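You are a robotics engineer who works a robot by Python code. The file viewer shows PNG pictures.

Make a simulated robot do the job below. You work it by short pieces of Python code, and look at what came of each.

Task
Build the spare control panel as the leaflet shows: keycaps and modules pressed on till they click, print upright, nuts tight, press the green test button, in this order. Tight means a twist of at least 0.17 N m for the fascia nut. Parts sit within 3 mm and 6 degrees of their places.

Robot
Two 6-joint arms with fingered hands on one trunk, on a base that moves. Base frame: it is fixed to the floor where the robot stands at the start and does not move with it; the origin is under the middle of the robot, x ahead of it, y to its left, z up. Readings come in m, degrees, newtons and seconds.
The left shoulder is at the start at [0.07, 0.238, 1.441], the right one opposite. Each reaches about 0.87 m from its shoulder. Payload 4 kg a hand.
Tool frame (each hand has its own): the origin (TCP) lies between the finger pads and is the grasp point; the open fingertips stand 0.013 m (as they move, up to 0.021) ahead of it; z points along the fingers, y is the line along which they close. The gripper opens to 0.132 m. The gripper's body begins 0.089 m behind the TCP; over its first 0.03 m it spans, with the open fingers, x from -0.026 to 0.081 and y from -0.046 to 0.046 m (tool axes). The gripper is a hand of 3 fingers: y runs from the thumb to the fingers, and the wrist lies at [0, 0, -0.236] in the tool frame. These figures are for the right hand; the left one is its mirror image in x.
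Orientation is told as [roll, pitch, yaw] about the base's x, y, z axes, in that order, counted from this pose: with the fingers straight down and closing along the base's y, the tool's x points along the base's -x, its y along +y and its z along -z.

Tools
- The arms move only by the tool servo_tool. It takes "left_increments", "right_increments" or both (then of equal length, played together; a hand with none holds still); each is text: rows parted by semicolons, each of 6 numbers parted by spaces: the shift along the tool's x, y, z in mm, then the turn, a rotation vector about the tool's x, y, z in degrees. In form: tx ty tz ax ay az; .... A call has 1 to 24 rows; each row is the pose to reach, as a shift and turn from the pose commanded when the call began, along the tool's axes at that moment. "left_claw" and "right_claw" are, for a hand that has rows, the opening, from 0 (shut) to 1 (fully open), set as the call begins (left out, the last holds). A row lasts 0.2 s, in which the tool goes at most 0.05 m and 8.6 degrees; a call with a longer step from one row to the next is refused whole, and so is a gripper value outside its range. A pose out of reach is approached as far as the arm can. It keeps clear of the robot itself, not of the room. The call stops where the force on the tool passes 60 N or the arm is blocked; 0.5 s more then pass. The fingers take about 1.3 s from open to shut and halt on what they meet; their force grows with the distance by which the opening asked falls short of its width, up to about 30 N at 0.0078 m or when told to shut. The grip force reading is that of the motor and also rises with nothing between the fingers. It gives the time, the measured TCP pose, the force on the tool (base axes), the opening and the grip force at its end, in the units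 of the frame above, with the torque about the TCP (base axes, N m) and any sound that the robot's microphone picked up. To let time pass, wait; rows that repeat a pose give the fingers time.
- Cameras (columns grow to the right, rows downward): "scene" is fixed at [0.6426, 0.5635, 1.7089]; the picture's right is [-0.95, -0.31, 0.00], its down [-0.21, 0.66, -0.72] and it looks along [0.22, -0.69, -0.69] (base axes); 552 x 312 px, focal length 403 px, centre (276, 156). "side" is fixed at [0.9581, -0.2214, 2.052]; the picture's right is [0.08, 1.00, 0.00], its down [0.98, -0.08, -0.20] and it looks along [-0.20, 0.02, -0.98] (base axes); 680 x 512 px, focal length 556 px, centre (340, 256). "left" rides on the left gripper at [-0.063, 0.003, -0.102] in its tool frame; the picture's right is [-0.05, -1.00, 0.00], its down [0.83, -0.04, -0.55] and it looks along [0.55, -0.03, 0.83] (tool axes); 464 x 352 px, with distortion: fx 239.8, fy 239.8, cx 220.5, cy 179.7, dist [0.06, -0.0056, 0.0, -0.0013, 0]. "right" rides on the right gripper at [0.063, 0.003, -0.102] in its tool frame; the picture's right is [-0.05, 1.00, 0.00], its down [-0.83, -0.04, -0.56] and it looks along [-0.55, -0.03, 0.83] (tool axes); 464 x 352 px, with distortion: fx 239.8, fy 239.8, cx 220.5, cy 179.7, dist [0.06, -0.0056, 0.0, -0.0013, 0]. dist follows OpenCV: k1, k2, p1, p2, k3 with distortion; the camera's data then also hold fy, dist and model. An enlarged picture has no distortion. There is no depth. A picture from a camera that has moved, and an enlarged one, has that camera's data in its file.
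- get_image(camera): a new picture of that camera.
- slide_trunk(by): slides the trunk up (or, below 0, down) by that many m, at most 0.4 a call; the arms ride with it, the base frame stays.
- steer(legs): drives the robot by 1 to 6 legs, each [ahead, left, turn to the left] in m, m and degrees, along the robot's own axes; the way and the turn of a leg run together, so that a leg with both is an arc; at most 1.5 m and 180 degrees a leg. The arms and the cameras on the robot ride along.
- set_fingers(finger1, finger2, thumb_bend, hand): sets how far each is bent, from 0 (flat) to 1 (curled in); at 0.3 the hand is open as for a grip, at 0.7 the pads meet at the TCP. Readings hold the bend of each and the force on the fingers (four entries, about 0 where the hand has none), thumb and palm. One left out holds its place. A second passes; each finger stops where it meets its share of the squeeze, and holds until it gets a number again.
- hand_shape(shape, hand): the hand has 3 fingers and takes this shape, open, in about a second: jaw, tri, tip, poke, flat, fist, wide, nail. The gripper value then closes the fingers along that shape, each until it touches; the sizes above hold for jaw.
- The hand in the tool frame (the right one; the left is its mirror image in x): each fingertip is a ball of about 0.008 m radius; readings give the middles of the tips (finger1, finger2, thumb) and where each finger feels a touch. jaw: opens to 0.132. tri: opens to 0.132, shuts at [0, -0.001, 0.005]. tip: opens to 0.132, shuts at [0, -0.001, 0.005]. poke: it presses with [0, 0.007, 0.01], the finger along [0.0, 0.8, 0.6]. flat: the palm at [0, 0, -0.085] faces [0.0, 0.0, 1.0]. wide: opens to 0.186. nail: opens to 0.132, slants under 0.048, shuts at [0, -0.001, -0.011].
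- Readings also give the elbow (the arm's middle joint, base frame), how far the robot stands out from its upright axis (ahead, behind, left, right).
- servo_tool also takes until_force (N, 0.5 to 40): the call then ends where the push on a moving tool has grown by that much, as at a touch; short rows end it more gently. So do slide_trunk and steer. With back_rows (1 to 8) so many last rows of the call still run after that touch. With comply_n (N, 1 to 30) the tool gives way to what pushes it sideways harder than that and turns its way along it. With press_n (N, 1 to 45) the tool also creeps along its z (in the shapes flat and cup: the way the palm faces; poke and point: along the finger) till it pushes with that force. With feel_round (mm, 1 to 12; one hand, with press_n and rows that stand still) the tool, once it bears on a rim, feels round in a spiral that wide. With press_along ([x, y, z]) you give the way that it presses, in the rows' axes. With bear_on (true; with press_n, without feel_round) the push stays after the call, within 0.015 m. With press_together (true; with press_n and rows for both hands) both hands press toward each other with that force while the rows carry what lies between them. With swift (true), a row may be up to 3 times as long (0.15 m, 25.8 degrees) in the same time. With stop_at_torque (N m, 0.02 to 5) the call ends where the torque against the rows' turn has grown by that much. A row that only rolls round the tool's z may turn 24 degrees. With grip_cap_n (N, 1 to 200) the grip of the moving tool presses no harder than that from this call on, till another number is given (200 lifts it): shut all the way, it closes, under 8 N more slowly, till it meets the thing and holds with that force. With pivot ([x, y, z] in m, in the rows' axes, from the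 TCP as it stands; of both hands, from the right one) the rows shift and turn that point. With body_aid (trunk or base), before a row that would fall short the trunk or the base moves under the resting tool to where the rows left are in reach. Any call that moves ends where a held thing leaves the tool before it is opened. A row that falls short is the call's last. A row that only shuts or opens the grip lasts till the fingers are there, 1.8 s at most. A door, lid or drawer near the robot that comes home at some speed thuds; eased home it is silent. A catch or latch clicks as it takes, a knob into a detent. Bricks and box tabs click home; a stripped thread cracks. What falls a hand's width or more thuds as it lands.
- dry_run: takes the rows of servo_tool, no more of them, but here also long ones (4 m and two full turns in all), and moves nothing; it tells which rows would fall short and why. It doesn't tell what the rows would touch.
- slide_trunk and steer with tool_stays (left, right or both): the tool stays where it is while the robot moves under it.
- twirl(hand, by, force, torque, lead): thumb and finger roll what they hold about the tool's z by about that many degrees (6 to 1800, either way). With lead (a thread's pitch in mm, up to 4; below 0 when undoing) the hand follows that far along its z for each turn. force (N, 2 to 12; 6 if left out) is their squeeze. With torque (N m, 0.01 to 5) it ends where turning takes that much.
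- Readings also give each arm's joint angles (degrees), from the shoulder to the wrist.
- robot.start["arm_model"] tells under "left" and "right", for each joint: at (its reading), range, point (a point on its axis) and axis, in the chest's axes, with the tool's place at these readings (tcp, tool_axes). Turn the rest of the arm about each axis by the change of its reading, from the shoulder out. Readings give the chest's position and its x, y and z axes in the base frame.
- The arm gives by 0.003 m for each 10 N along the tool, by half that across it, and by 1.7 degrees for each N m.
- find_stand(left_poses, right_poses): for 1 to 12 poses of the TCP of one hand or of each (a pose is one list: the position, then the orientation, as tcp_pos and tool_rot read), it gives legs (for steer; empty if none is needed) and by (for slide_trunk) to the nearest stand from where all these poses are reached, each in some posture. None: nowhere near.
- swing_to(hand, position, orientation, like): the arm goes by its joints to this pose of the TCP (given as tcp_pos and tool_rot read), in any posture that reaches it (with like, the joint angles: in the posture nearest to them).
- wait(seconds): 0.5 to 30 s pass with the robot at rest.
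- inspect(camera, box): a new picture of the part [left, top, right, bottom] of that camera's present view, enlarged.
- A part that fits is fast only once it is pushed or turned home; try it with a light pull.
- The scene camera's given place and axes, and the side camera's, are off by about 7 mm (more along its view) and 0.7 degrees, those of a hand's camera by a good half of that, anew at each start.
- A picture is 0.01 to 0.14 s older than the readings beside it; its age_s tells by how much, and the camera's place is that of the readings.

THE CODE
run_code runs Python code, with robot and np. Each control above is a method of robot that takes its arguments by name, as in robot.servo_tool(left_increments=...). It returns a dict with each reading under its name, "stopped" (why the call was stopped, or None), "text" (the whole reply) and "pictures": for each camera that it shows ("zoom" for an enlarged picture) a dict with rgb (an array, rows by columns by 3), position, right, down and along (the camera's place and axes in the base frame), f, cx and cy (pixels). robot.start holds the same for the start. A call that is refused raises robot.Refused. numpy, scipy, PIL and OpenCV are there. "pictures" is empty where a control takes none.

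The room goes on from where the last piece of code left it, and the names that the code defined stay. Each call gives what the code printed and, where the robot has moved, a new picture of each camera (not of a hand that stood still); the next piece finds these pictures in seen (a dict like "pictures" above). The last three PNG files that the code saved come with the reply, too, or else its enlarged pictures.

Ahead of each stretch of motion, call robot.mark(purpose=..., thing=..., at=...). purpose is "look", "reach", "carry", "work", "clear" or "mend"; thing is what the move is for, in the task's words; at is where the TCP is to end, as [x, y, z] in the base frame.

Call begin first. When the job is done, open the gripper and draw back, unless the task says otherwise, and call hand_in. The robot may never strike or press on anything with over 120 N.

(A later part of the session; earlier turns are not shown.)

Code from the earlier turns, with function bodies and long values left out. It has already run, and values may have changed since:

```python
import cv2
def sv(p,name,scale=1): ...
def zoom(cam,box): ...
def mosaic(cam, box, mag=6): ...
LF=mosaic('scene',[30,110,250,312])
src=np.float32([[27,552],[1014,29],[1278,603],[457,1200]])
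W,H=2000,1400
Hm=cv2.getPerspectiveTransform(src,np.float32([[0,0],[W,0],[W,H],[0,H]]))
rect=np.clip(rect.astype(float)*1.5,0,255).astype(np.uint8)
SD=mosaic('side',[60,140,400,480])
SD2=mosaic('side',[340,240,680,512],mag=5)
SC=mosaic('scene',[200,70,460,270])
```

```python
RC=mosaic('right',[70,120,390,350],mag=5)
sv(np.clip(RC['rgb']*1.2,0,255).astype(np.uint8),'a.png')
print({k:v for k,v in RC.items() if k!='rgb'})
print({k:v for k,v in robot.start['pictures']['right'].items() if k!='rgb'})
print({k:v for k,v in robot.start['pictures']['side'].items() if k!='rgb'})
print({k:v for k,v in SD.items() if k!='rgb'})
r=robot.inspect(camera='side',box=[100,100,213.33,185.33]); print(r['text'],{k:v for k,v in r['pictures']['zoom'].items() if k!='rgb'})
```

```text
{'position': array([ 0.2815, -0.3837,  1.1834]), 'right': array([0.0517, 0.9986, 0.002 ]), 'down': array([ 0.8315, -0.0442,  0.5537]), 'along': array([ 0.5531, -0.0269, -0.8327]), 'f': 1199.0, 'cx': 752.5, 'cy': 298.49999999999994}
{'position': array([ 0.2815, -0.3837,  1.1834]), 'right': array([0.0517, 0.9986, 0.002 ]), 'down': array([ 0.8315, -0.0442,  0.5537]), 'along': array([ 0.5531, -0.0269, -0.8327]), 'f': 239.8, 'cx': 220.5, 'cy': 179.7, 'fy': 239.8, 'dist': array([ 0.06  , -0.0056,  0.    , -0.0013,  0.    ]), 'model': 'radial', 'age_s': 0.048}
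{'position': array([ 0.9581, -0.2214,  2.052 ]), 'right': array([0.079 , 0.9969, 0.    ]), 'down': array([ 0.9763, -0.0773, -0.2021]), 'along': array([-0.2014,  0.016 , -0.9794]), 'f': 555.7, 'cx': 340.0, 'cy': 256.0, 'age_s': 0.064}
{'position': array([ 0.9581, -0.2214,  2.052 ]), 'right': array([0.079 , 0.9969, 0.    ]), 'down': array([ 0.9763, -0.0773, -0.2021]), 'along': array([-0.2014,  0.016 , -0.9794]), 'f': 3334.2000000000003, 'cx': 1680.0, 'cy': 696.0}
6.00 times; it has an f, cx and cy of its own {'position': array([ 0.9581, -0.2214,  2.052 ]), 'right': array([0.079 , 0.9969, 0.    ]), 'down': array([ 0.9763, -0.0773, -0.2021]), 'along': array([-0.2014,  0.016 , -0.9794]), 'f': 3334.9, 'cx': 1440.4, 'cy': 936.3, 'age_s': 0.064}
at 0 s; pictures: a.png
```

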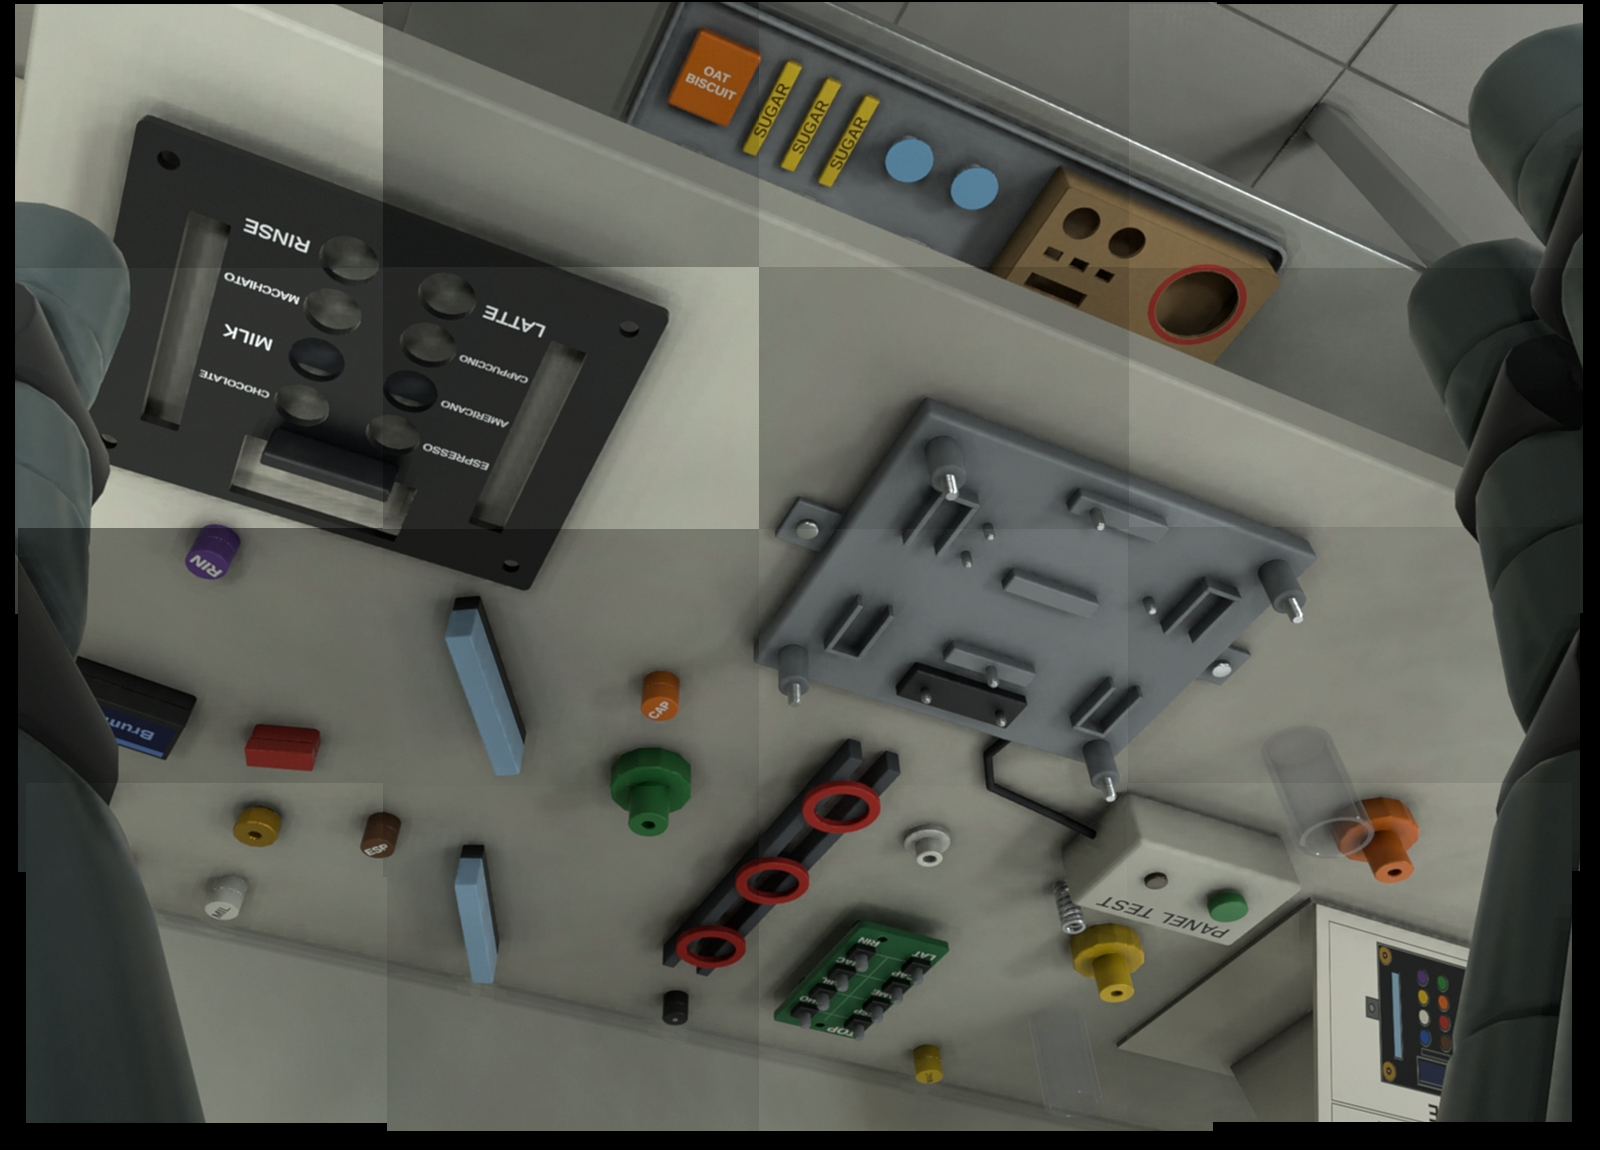

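```python
from scipy.spatial.transform import Rotation as Rot
from scipy.optimize import least_squares
np.set_printoptions(precision=4,suppress=True,linewidth=160)
k=2040/1932
sd={'stNR':(1254,436),'stNL':(1634,597),'stFR':(1107,742),'stFL':(1497,909),'rel1':(1316,548),'rel2':(1298,589),'buzp':(1507,654),'pcbN':(1418,508),'pcbF':(1341,749),'dspR':(1269,787),'dspL':(1361,827),'tabR':(1133,579),'tabL':(1626,790),
'fNR':(601,160),'fNL':(962,312),'fFR':(447,451),'fFL':(814,608),'RIN':(494,614),'CAP':(959,841),'ESP':(563,1138),'MIL':(309,1298),'MAC':(1370,1813),'nut1':(198,1055),'nut2':(405,1120),'nut3':(169,1230),'buz':(940,1622),'gk':(929,1015),'yk':(1613,1439),'ok':(1923,1106),'wk':(1312,1162),'btn':(1711,1170),'led':(1604,1124)}
sd={a:(b[0]*k,b[1]*k) for a,b in sd.items()}
sc={'stFR':(872,494),'stNR':(1089,625),'stFL':(661,659),'dspR':(808,582),'dspL':(758,622),'tabR':(1000,579),'fNR':(1400,384),'fNL':(1239,527),'fFR':(1191,280),'fFL':(1027,408),'RIN':(1069,276),'CAP':(834,437),'ESP':(713,239),'MIL':(666,136),'MAC':(104,464),'nut1':(828,126),'nut2':(754,189),'nut3':(731,101),'buz':(338,322),'gk':(716,381),'yk':(255,621),'ok':(390,871),'wk':(530,550),'btn':(409,718),'led':(474,678),'nut4':(106,1050)}
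rc={'stNR':(952,493),'stNL':(1298,618),'stFR':(795,700),'stFL':(1111,797),'rel1':(990,537),'rel2':(967,563),'buzp':(1152,611),'pcbN':(1100,526),'pcbF':(993,684),'dspR':(926,700),'dspL':(1002,722),'tabR':(807,530),'tabL':(1222,670),'fNR':(168,160),'fNL':(629,328),'fFL':(511,566),'RIN':(206,566),'CAP':(659,711),'ESP':(376,850),'MIL':(222,911),'MAC':(930,1076),'nut2':(255,835),'buz':(675,1019),'gk':(648,825),'yk':(1117,993),'ok':(1395,873),'wk':(929,859),'btn':(1229,909),'led':(1157,881)}
sd2={'nut4':(577,665),'LAT':(711,562),'CHO':(760,709),'AME':(404,161)}
lf={'LAT':(1151,954),'CHO':(997,939)}
def camR(c):
    M=np.stack([c['right'],c['down'],c['along']],1); u,s,vt=np.linalg.svd(M); return u@vt
def Rtool(rpy):
    return Rot.from_euler('xyz',rpy,degrees=True).as_matrix()@np.diag([-1.,1,-1])
CAL={n:np.zeros(6) for n in ['side','scene','right','left']}
def campose(c,name,cal=None):
    d=(cal or CAL)[name]; R=camR(c)
    return np.array(c['position'])+R@d[:3], R@Rot.from_rotvec(d[3:]).as_matrix()
def proj(c,name,P,cal=None):
    p,R=campose(c,name,cal); q=(np.atleast_2d(P)-p)@R
    o=np.stack([c['cx']+c['f']*q[:,0]/q[:,2],c['cy']+c['f']*q[:,1]/q[:,2]],1)
    return o[0] if np.ndim(P)==1 else o
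def ray(c,name,uv,cal=None):
    p,R=campose(c,name,cal); d=R@np.array([(uv[0]-c['cx'])/c['f'],(uv[1]-c['cy'])/c['f'],1]); return p,d/np.linalg.norm(d)
def onz(c,name,uv,z):
    p,d=ray(c,name,uv); return p+d*(z-p[2])/d[2]
def tri(rays):
    A=np.zeros((3,3)); b=np.zeros(3)
    for p,d in rays:
        M=np.eye(3)-np.outer(d,d); A+=M; b+=M@p
    return np.linalg.solve(A,b)
OBS=[]
def addobs(c,name,d,sig=1.5):
    cc={k:v for k,v in c.items() if k!='rgb'}
    for n,uv in d.items(): OBS.append((cc,name,n,np.array(uv,float),sig))
addobs(SD,'side',sd); addobs(SC,'scene',sc); addobs(RC,'right',rc); addobs(SD2,'side',sd2); addobs(LF,'scene',lf)
PT={}; KNOWN={}
def bundle(verbose=True):
    names=sorted({o[2] for o in OBS if o[2] not in KNOWN and len({(q[1],tuple(np.round(q[0]['position'],3))) for q in OBS if q[2]==o[2]})>1})
    X0=[tri([ray(o[0],o[1],o[3]) for o in OBS if o[2]==n]) for n in names]
    cams=list(CAL)
    ob=[o for o in OBS if o[2] in names or o[2] in KNOWN]
    Rs=[camR(o[0]) for o in ob]
    def f(x):
        cal={c:x[6*i:6*i+6] for i,c in enumerate(cams)}; P=x[24:].reshape(-1,3); r=[]
        dR={c:Rot.from_rotvec(cal[c][3:]).as_matrix() for c in cams}
        for o,R in zip(ob,Rs):
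            X=KNOWN[o[2]] if o[2] in KNOWN else P[names.index(o[2])]
            q=((X-o[0]['position'])@R-cal[o[1]][:3])@dR[o[1]]
            r+=[(o[0]['cx']+o[0]['f']*q[0]/q[2]-o[3][0])/o[4],(o[0]['cy']+o[0]['f']*q[1]/q[2]-o[3][1])/o[4]]
        for c in cams:
            s=1 if c in('side','scene') else .55
            r+=list(cal[c][:3]/(np.array([.004,.004,.007])*s))+list(cal[c][3:]/(np.radians(.45)*s))
        return np.array(r)
    x0=np.concatenate([np.concatenate([CAL[c] for c in cams]),np.ravel(X0)])
    s=least_squares(f,x0,x_scale=0.001,loss='soft_l1',f_scale=2)
    for i,c in enumerate(cams): CAL[c]=s.x[6*i:6*i+6]
    for i,n in enumerate(names): PT[n]=s.x[24+3*i:27+3*i]
    res=f(s.x)[:2*len(ob)].reshape(-1,2)
    C=np.linalg.inv(s.jac.T@s.jac); sg=np.sqrt(np.diag(C))
    if verbose:
        for i,c in enumerate(cams): print(c,CAL[c][:3]*1000,np.degrees(CAL[c][3:]),'+-',np.round(sg[6*i:6*i+3]*1000,1))
        print('rms',np.sqrt((res**2).mean()))
        for o,e in zip(ob,res):
            if np.linalg.norm(e)>2.5: print('  big',o[1],o[2],e*o[4])
    return {n:sg[24+3*i:27+3*i] for i,n in enumerate(names)}
sg=bundle()
for n in PT: print(n,PT[n],np.round(sg[n]*1000,1))
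```

```text
side [ 2.0624 -0.1173 -1.2564] [ 0.4865  0.1205 -0.069 ] +- [3.4 3.4 4.7]
scene [-0.4359 -0.5345  3.2652] [0.5564 0.0846 0.4389] +- [3.2 3.1 4.8]
right [-0.3358 -0.2224 -0.3588] [-0.0312  0.1908  0.0348] +- [2.1 2.1 3.2]
left [-0. -0. -0.] [-0.  0. -0.] +- [2.2 2.2 3.8]
rms 0.3015288989270644
CAP [ 0.7484 -0.4493  0.8242] [3.5 3.  3.9]
CHO [0.9971 0.1096 0.8237] [4.1 3.9 3.9]
ESP [ 0.8522 -0.6057  0.824 ] [3.9 3.4 4.3]
LAT [0.9336 0.0969 0.8234] [4.  3.8 3.8]
MAC [ 1.1231 -0.3114  0.8225] [4.6 3.6 4.3]
MIL [ 0.9053 -0.7028  0.8235] [4.2 3.7 4.5]
RIN [ 0.6427 -0.6307  0.8246] [3.5 3.2 4.2]
btn [ 0.9    -0.1666  0.8438] [3.7 3.2 3.7]
buz [ 1.0431 -0.4676  0.8208] [4.4 3.5 4.3]
buzp [ 0.6908 -0.2291  0.8264] [3.3 2.9 3.7]
dspL [ 0.7565 -0.2909  0.8315] [3.4 2.9 3.7]
dspR [ 0.7381 -0.3261  0.8318] [3.4 2.9 3.7]
fFL [ 0.6501 -0.5032  0.8246] [3.4 2.9 4. ]
fFR [ 0.5734 -0.6495  0.8238] [3.4 3.3 4.5]
fNL [ 0.5307 -0.4401  0.8245] [3.1 2.7 3.9]
fNR [ 0.4538 -0.5856  0.825 ] [3.2 3.  4.2]
gk [ 0.8176 -0.4606  0.8376] [3.7 3.1 3.9]
led [ 0.8793 -0.2053  0.8391] [3.7 3.1 3.7]
nut1 [ 0.8091 -0.747   0.8217] [4.  3.8 4.8]
nut2 [ 0.8403 -0.6672  0.8209] [4.  3.5 4.4]
nut3 [ 0.8753 -0.7575  0.821 ] [4.2 4.  5. ]
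nut4 [0.9726 0.0338 0.8201] [4.  3.7 3.9]
ok [ 0.8818 -0.083   0.837 ] [3.7 3.3 3.7]
pcbF [ 0.7255 -0.2969  0.8342] [3.4 2.9 3.7]
pcbN [ 0.6303 -0.2601  0.8344] [3.2 2.8 3.6]
rel1 [ 0.6416 -0.3021  0.8269] [3.2 2.8 3.7]
rel2 [ 0.6576 -0.3105  0.8256] [3.3 2.8 3.7]
stFL [ 0.7949 -0.2397  0.8456] [3.5 3.  3.7]
stFR [ 0.7177 -0.3862  0.8452] [3.4 2.9 3.7]
stNL [ 0.676  -0.1772  0.8461] [3.2 2.8 3.5]
stNR [ 0.5987 -0.3226  0.8459] [3.1 2.7 3.6]
tabL [ 0.747  -0.1859  0.8143] [3.5 3.  3.7]
tabR [ 0.6455 -0.3771  0.814 ] [3.3 2.8 3.8]
wk [ 0.8838 -0.3187  0.82  ] [3.8 3.1 3.9]
yk [ 0.9959 -0.2113  0.8371] [4.1 3.3 3.9]
at 0 s; pictures: none, as the robot has not moved
```

```python
S=np.array([PT[n] for n in ['stNR','stNL','stFR','stFL']]); PC=S.mean(0)
up=(S[2]+S[3]-S[0]-S[1])/2; lf_=(S[1]+S[3]-S[0]-S[2])/2
print(PC,np.linalg.norm(up),np.linalg.norm(lf_),np.degrees(np.arctan2(up[1],up[0])),np.degrees(np.arctan2(lf_[1],lf_[0]))-90)
PH=-27.95
def axes(h):
    h=np.radians(h); return np.array([np.cos(h),np.sin(h),0]),np.array([np.sin(h),-np.cos(h),0])  # ahead(v), right(u)
def topan(P):
    v,u=axes(PH); d=np.array(P)-PC; return np.array([d@u,d@v,P[2]])
def frompan(a,b,z):
    v,u=axes(PH); p=PC+a*u+b*v; p[2]=z; return p
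from PIL import ImageDraw
def ortho(c,name,ctr,z,half,res,head=None,grid=None,gain=1.0):
    v,u=axes(PH if head is None else head)
    hx,hy=(half,half) if np.isscalar(half) else half
    nx,ny=int(round(2*hx/res)),int(round(2*hy/res))
    a=(np.arange(nx)+.5)*res-hx; b=hy-(np.arange(ny)+.5)*res
    A,B=np.meshgrid(a,b); P=np.array([ctr[0],ctr[1],z])+A[...,None]*u+B[...,None]*v
    uv=proj(c,name,P.reshape(-1,3)).reshape(ny,nx,2).astype(np.float32)-.5
    im=cv2.remap(c['rgb'],uv[...,0],uv[...,1],cv2.INTER_CUBIC)
    im=np.clip(im*float(gain),0,255).astype(np.uint8)
    if grid:
        ov=im.copy()
        for g in np.arange(-int(hx/grid),int(hx/grid)+1)*grid:
            x=int((g+hx)/res); cv2.line(ov,(x,0),(x,ny),(0,255,255) if abs(g)<1e-9 else (255,255,255),1); cv2.putText(im,'%d'%round(g*1000),(x+2,12),0,.4,(255,255,0),1); cv2.putText(ov,'%d'%round(g*1000),(x+2,12),0,.4,(255,255,0),1)
        for g in np.arange(-int(hy/grid),int(hy/grid)+1)*grid:
            y=int((hy-g)/res); cv2.line(ov,(0,y),(nx,y),(0,255,255) if abs(g)<1e-9 else (255,255,255),1); cv2.putText(im,'%d'%round(g*1000),(2,y-2),0,.4,(255,255,0),1); cv2.putText(ov,'%d'%round(g*1000),(2,y-2),0,.4,(255,255,0),1)
        im=cv2.addWeighted(im,.7,ov,.3,0)
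    return im
SDF=mosaic('side',[0,0,680,512],mag=3)
sv(ortho(SDF,'side',PC,0.809,(0.65,0.5),0.0007,grid=0.05,gain=1.3),'a.png')
for n in PT: print(n,np.round(topan(PT[n])*1000,1))
print('robot',topan(np.array([0,0,0.])))
```

```text
[ 0.6968 -0.2814  0.8457] 0.13468305537645373 0.16509056237436395 -27.940167364315048 -27.88671475030442
CAP [124.1 124.3 824.2]
CHO [-486.2   82.   823.7]
ESP [213.6 289.3 824. ]
LAT [-445.2   31.8  823.4]
MAC [-173.3  390.6  822.5]
MIL [274.5 381.6 823.5]
RIN [333.9 115.9 824.6]
btn [-196.7  125.7  843.8]
buz [  2.1 393.1 820.8]
buzp [-43.4 -29.9 826.4]
dspL [-19.7  57.2 831.5]
dspR [ 20.1  57.4 831.8]
fFL [217.8  62.7 824.6]
fFR [383.   63.5 823.8]
fNL [218.  -72.4 824.5]
fNR [382.6 -72.1 825. ]
gk [101.6 190.7 837.6]
led [-152.8  125.6  839.1]
nut1 [358.6 317.5 821.7]
nut2 [273.5 307.6 820.9]
nut3 [336.9 380.8 821. ]
nut4 [-407.8   95.9  820.1]
ok [-262.    70.5  837. ]
pcbF [  0.2  32.6 834.2]
pcbN [ 12.3 -68.7 834.4]
rel1 [ 44.2 -39.  826.9]
rel2 [ 44.1 -21.  825.6]
stFL [-82.8  67.1 845.6]
stFR [ 82.8  67.6 845.2]
stNL [-82.3 -67.3 846.1]
stNR [ 82.3 -67.4 845.9]
tabL [-107.9   -0.5  814.3]
tabR [108.6  -0.4 814. ]
wk [-54.7 182.6 820. ]
yk [-202.1  231.3  837.1]
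robot [ 0.078  -0.7474  0.    ]
at 0 s; pictures: a.png
```

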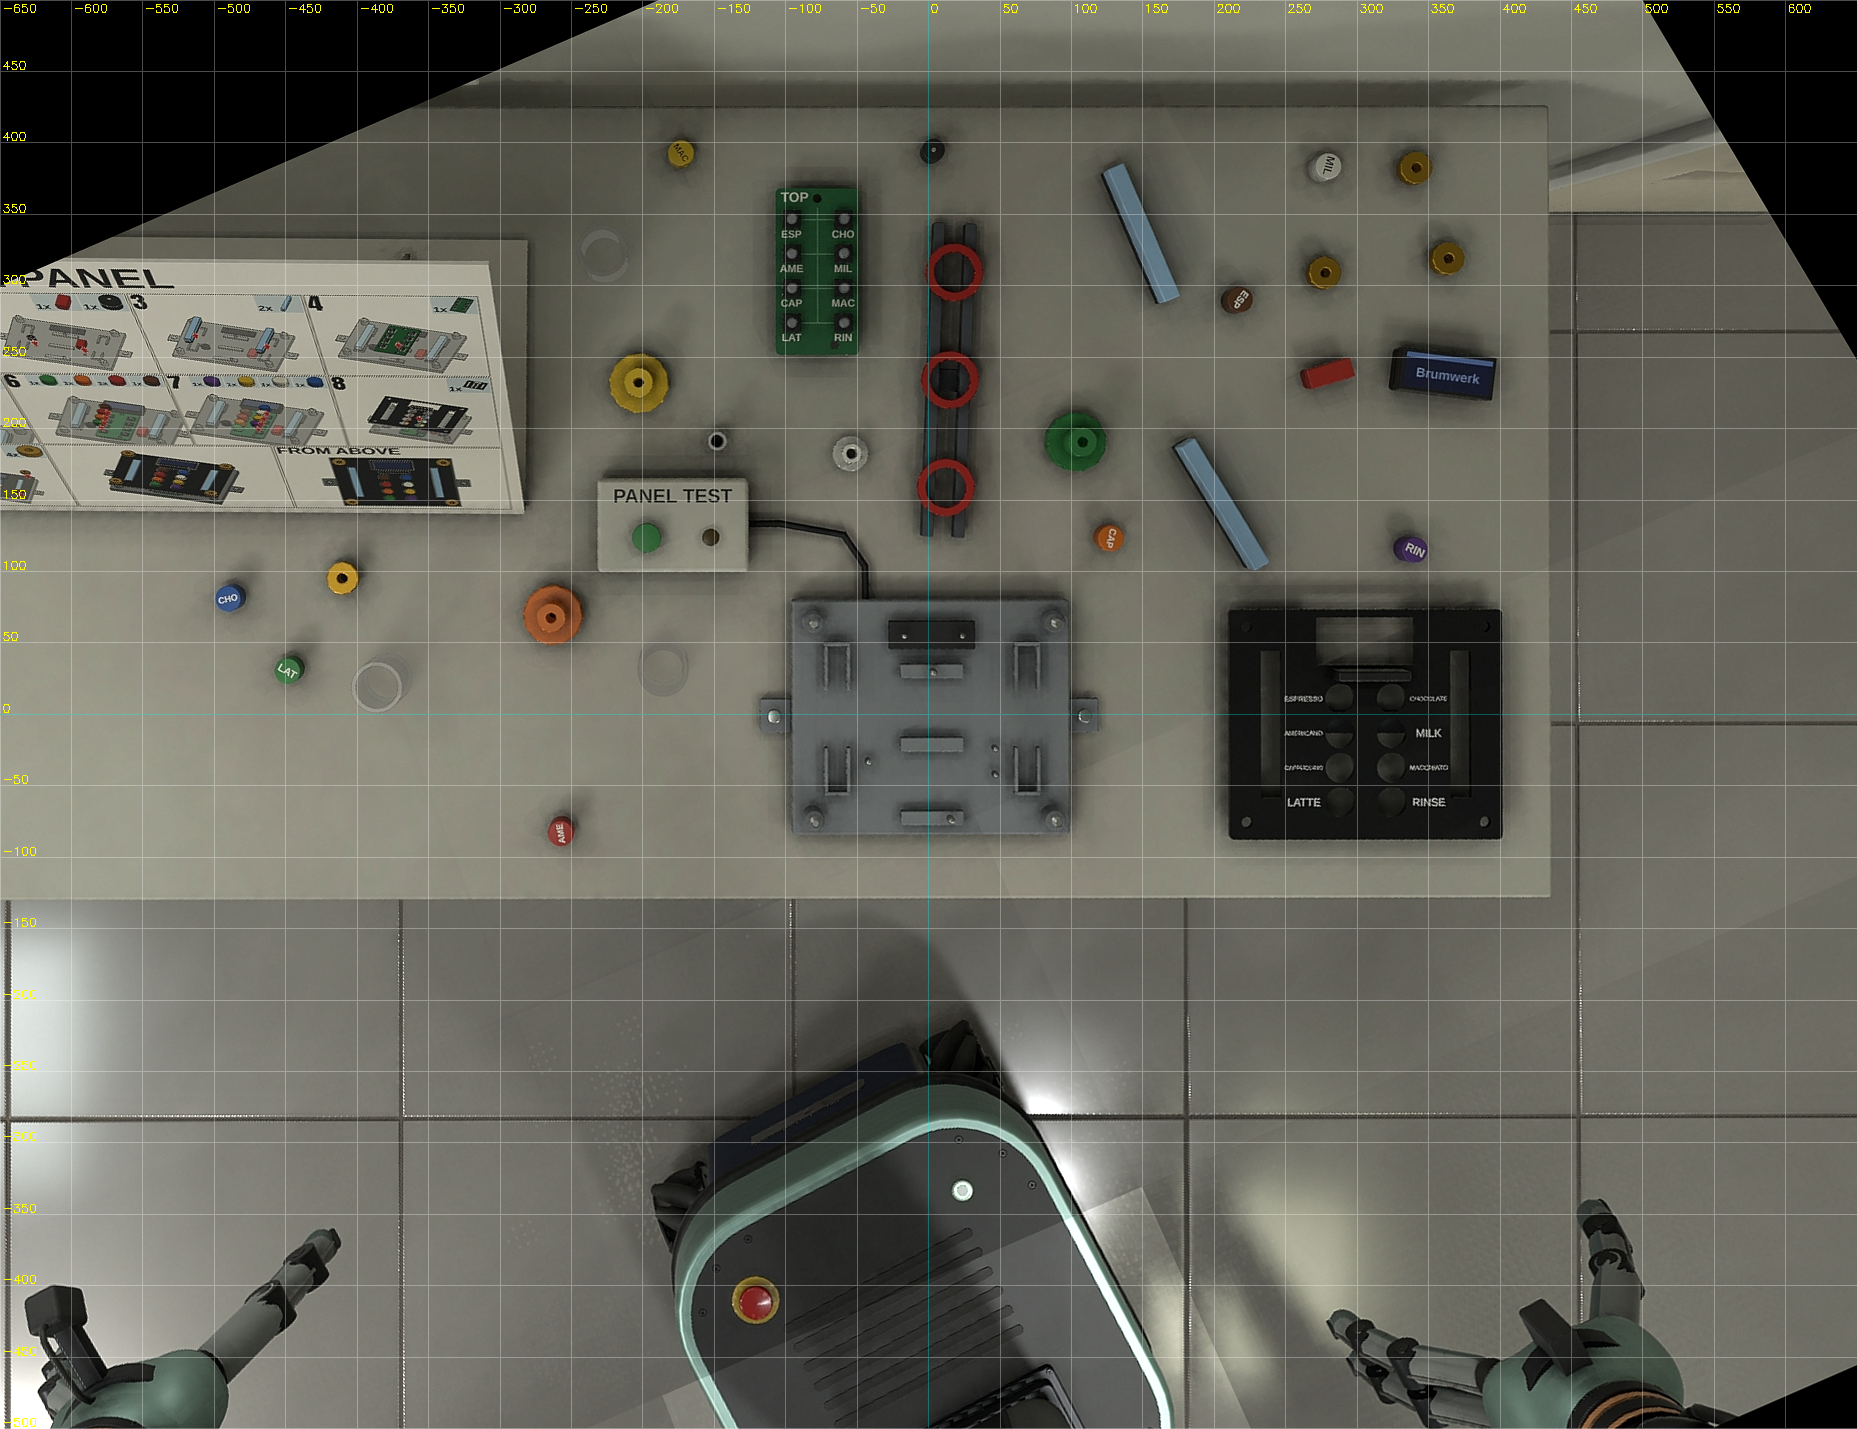

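```python
A=mosaic('side',[160,0,290,90]); B=mosaic('side',[510,60,680,220])
sv(np.clip(A['rgb']*1.3,0,255).astype(np.uint8),'a.png'); sv(np.clip(B['rgb']*1.3,0,255).astype(np.uint8),'b.png')
C=mosaic('scene',[300,0,552,150],mag=5); sv(np.clip(C['rgb']*1.3,0,255).astype(np.uint8),'c.png')
```

```text
at 0 s; pictures: a.png, b.png, c.png
```

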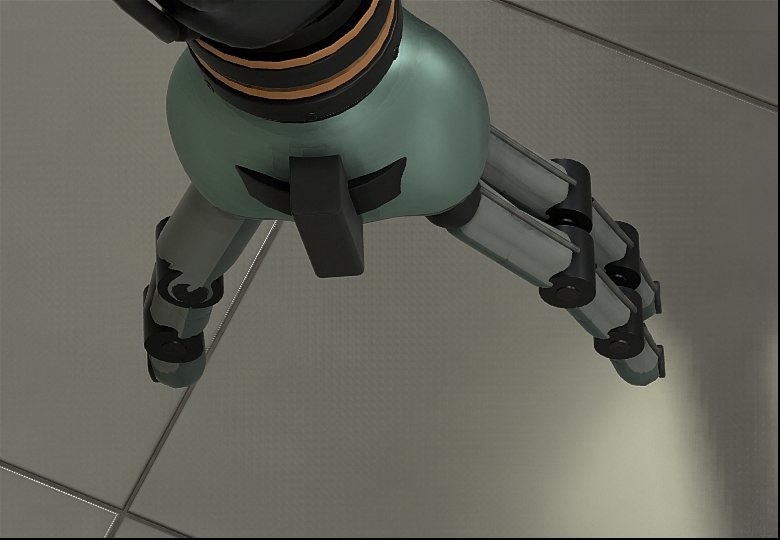

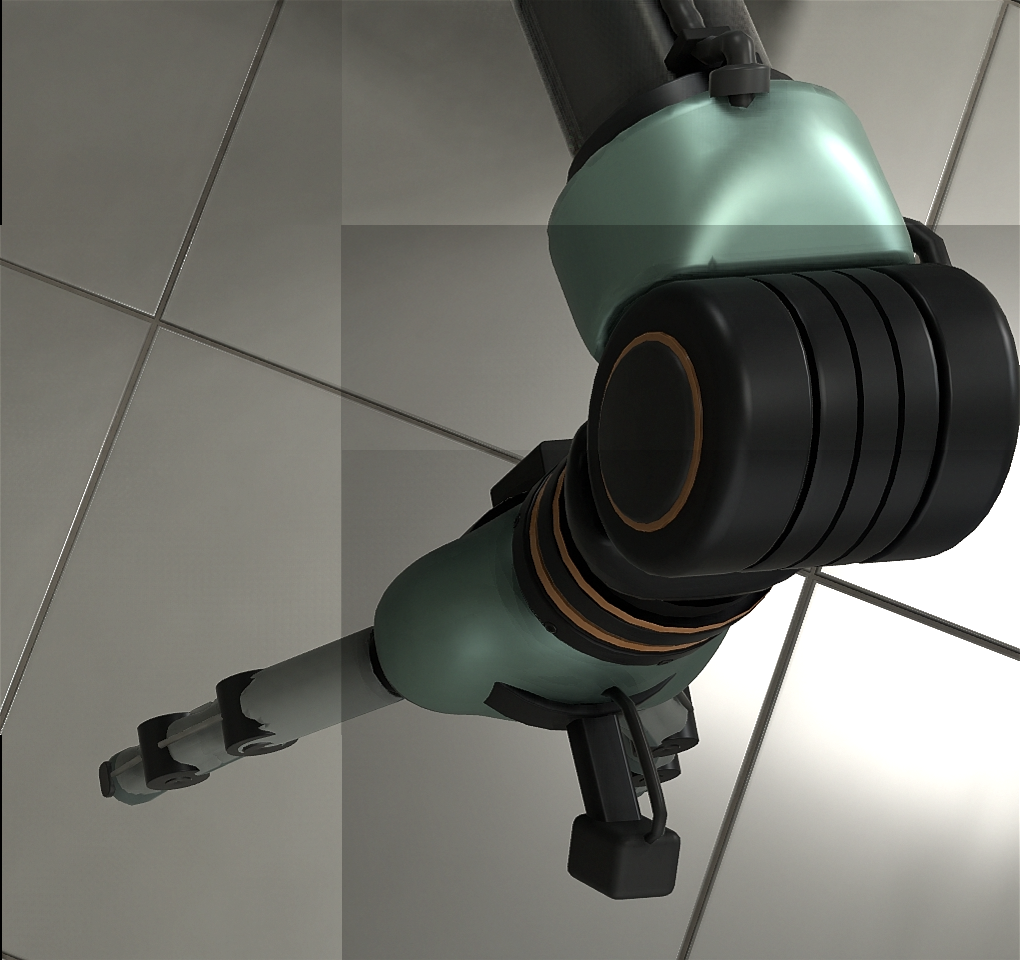

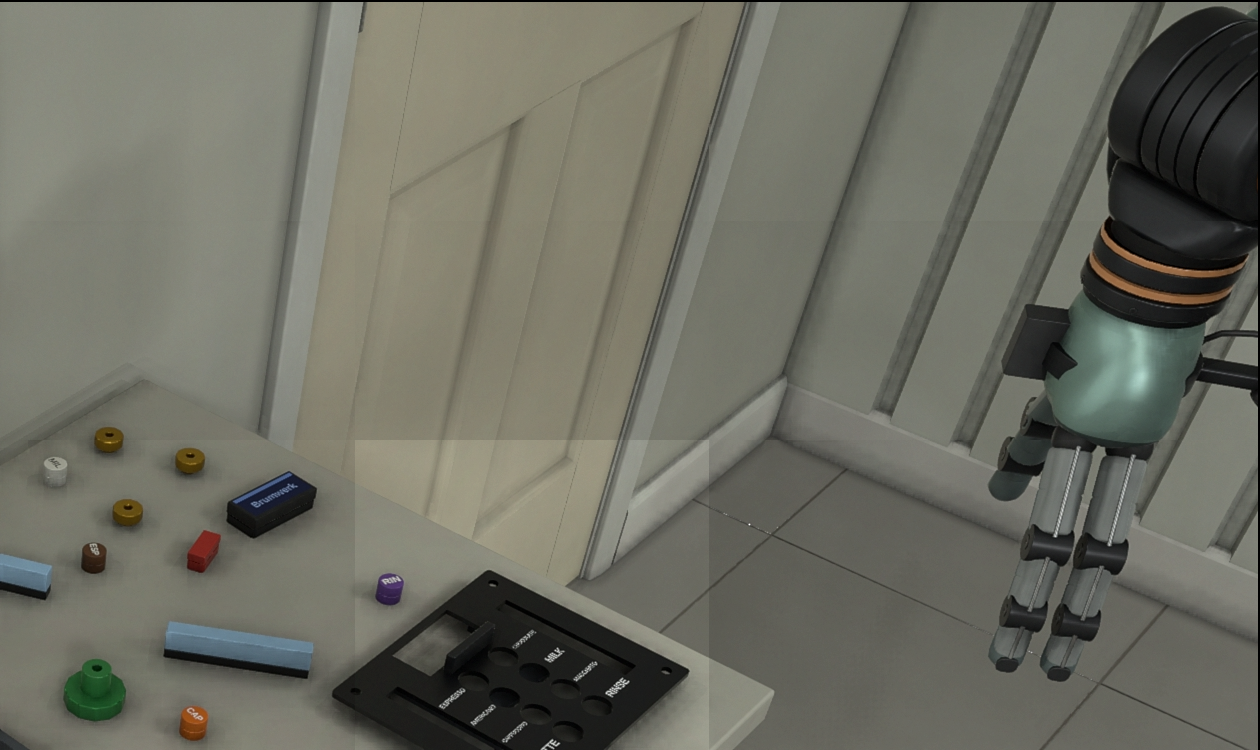

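```python
for uv in [(772,437),(612,565),(690,503),(585,582)]: print('floor',topan(onz(C,'scene',uv,0)))
for uv in [(145,381),(773,692)]: print('table',topan(onz(C,'scene',uv,0.809)))
k=2040/1932
print('corner back',topan(tri([ray(SC,'scene',(773,37)),ray(SDF,'side',(45*3,358*3))])))
print('corner front',topan(tri([ray(SC,'scene',(1528,410)),ray(SD,'side',(562*k,14*k))])))
# wrist drum
W_=np.array([0.657,0.2367,1.0833+0.236])
d=np.linalg.norm(W_-B['position']); print('px/mm',B['f']/((W_-B['position'])@B['along'])/1000, proj(B,'side',W_))
print('scene px/mm',SC['f']/((W_-SC['position'])@SC['along'])/1000, proj(SC,'scene',W_))
E=mosaic('side',[0,300,140,420]); sv(np.clip(E['rgb']*1.3,0,255).astype(np.uint8),'a.png')
F=mosaic('side',[240,200,365,320]); sv(np.clip(F['rgb']*1.5,0,255).astype(np.uint8),'b.png',2)
G=mosaic('right',[215,190,340,290]); sv(np.clip(G['rgb']*1.5,0,255).astype(np.uint8),'c.png',2)
```

```text
floor [2.0103 0.4377 0.    ]
floor [1.5627 0.4411 0.    ]
floor [1.7714 0.439  0.    ]
floor [1.5027 0.4471 0.    ]
table [0.4307 0.4216 0.809 ]
table [ 0.433  -0.1282  0.809 ]
corner back [0.432  0.4244 0.8071]
corner front [ 0.4357 -0.1275  0.8072]
px/mm 4.24426605282697 [793.9209 440.8482]
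scene px/mm 4.864102553384549 [879.7246 838.7117]
at 0 s; pictures: a.png, b.png, c.png
```

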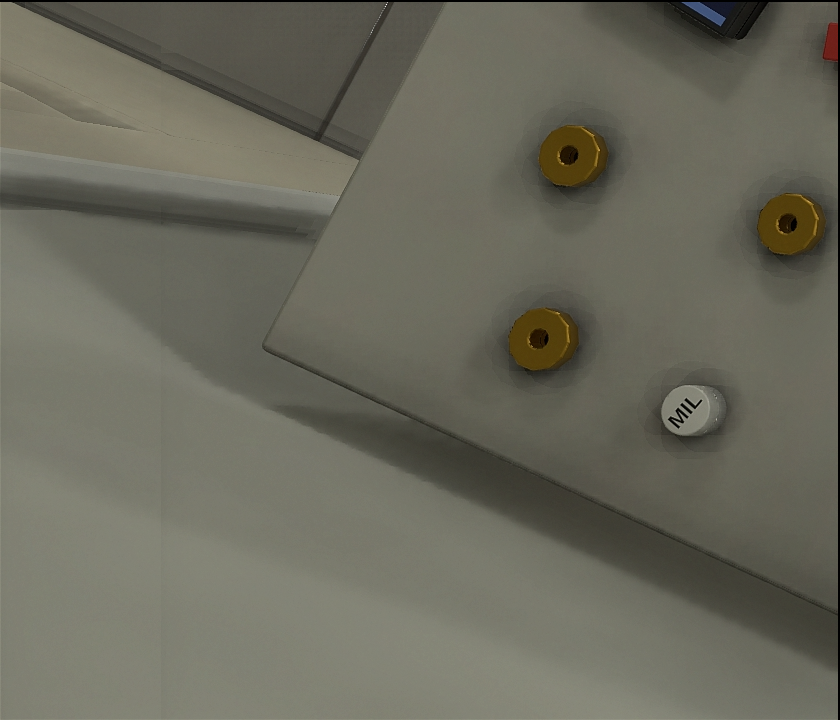

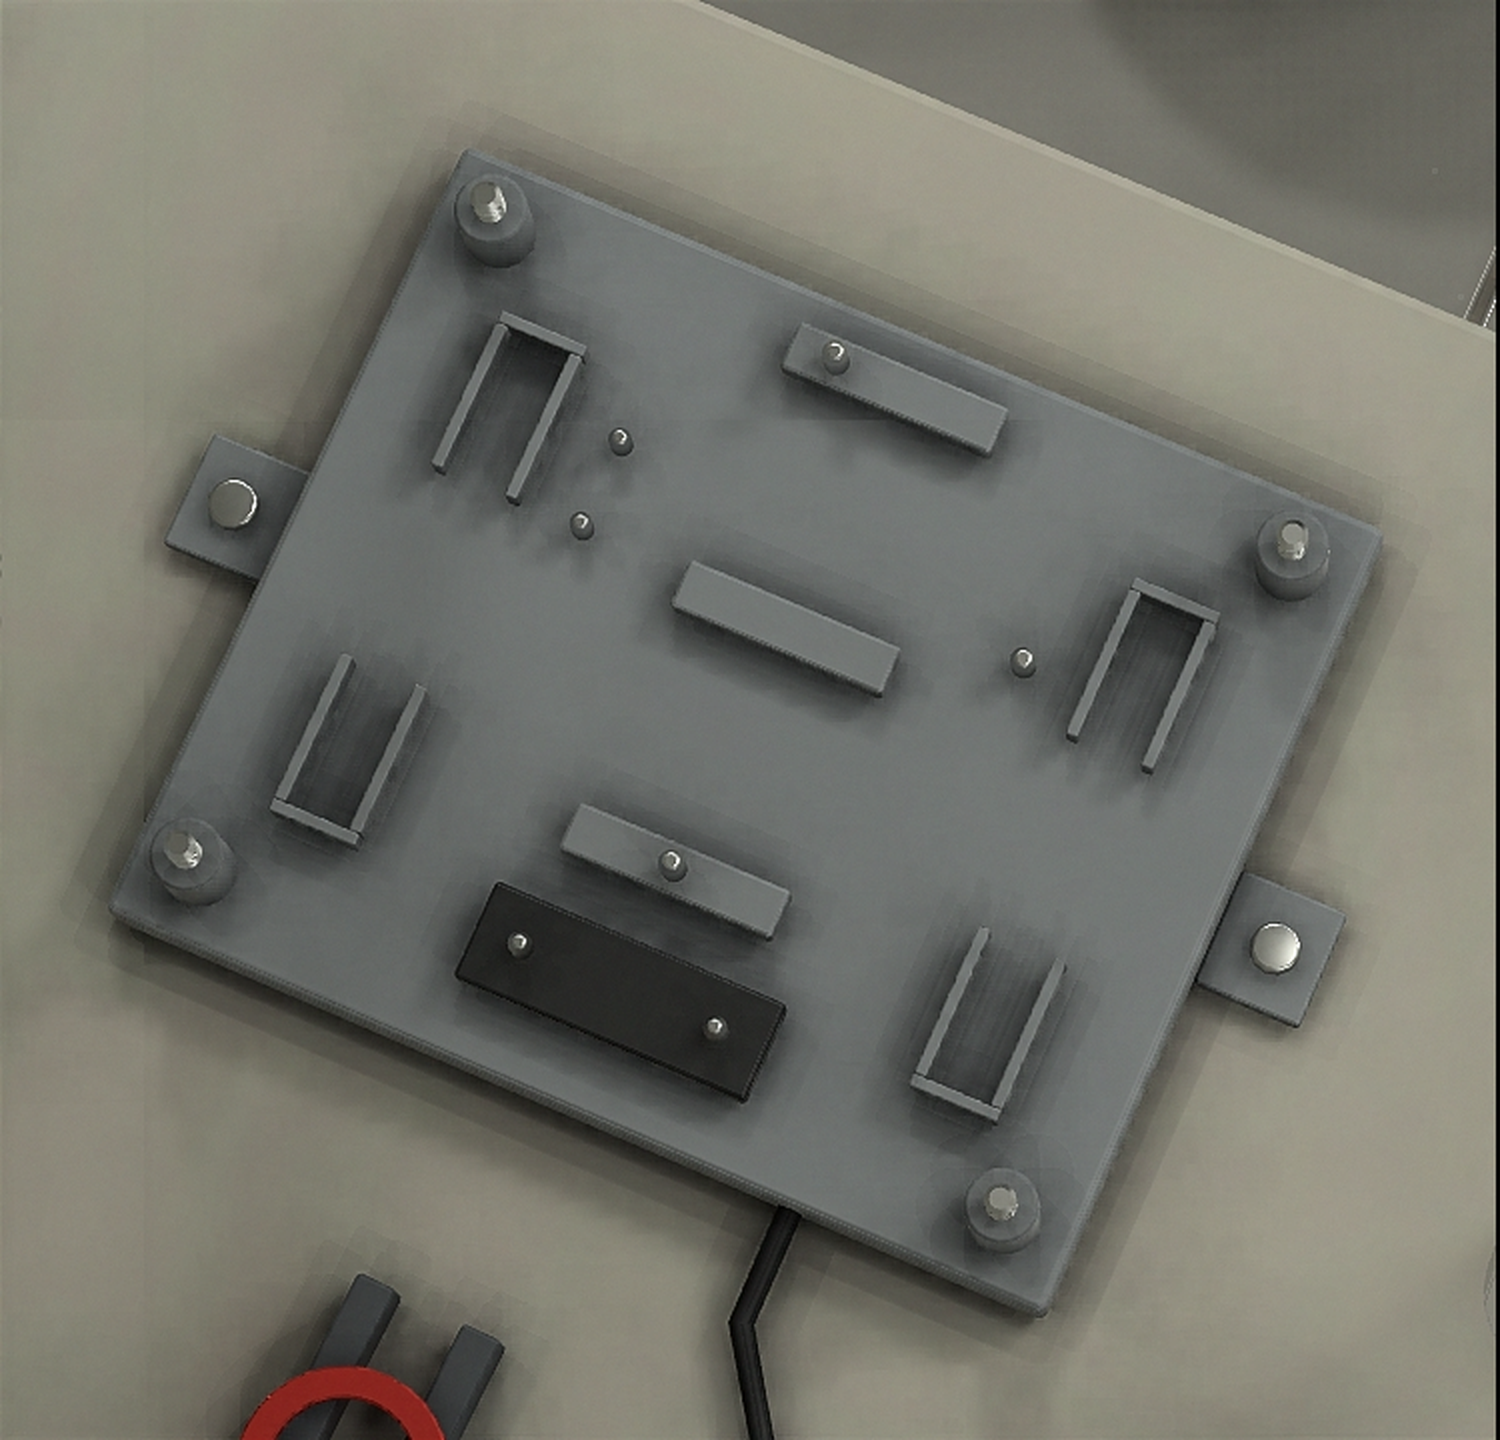

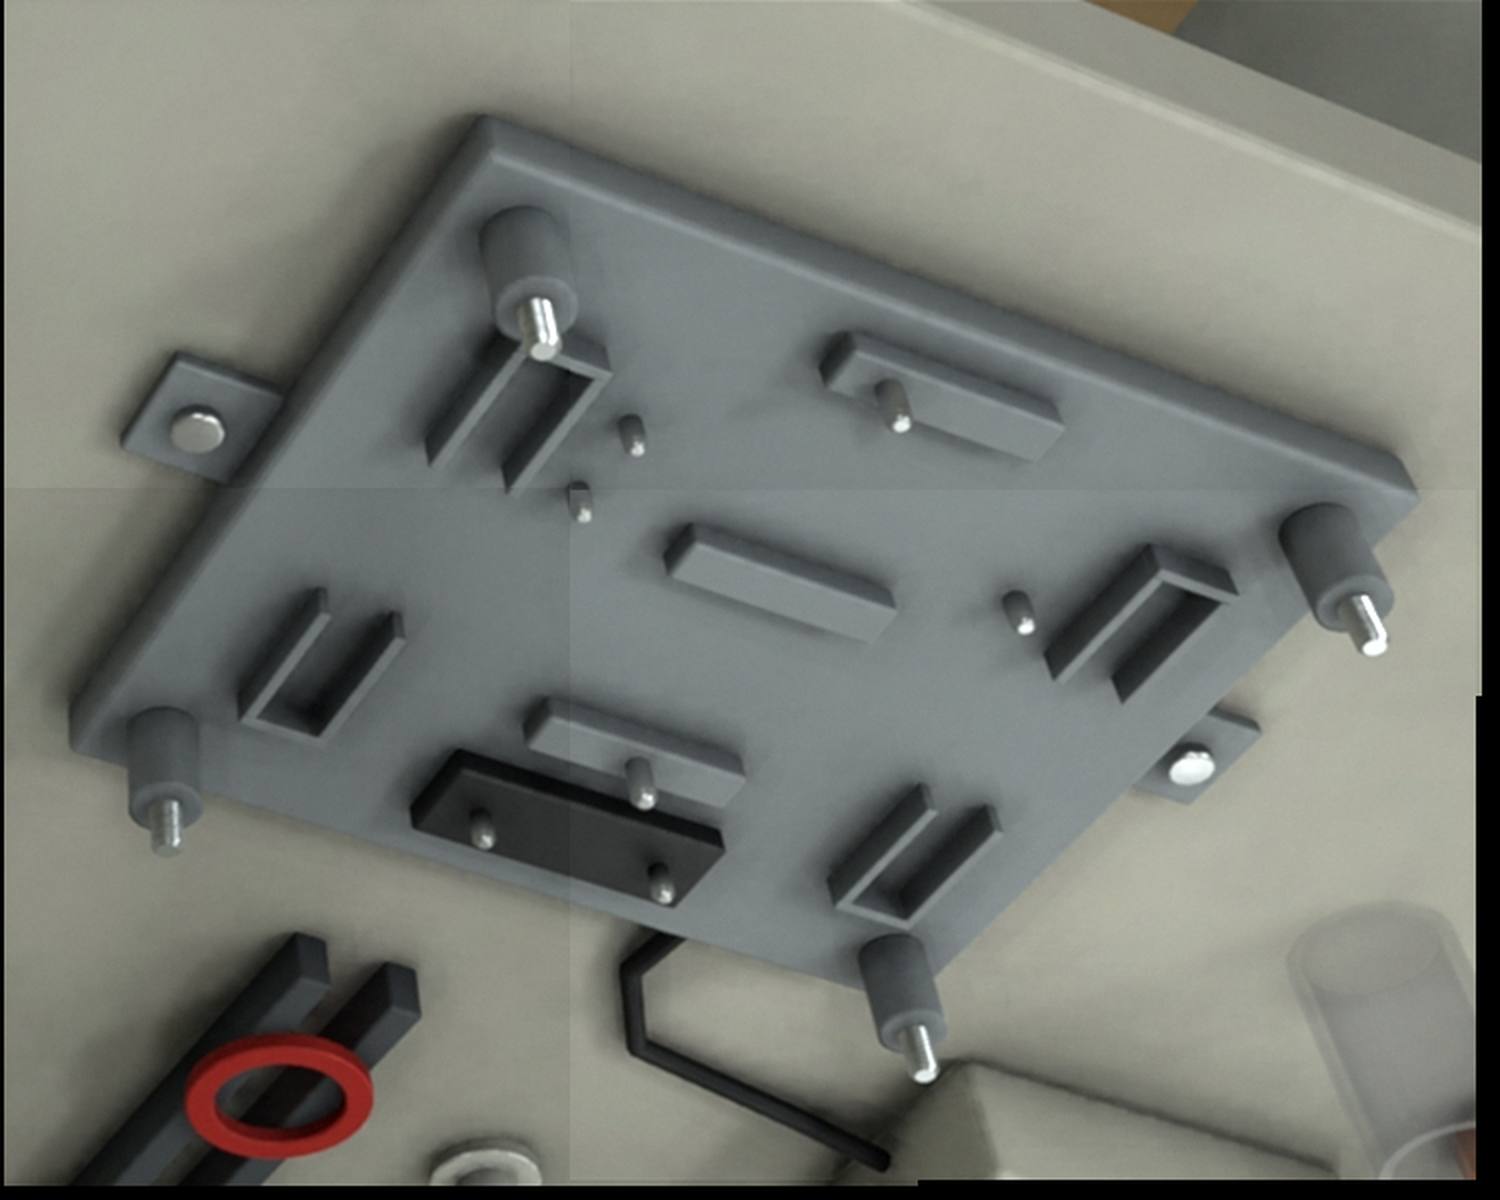

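```python
A=mosaic('scene',[270,220,440,312]); sv(np.clip(A['rgb']*1.6,0,255).astype(np.uint8),'a.png')
B=mosaic('right',[70,40,390,210],mag=4); sv(np.clip(B['rgb']*1.4,0,255).astype(np.uint8),'b.png')
C=mosaic('left',[180,0,464,300],mag=3); sv(np.clip(C['rgb']*1.2,0,255).astype(np.uint8),'c.png')
```

```text
at 0 s; pictures: a.png, b.png, c.png
```

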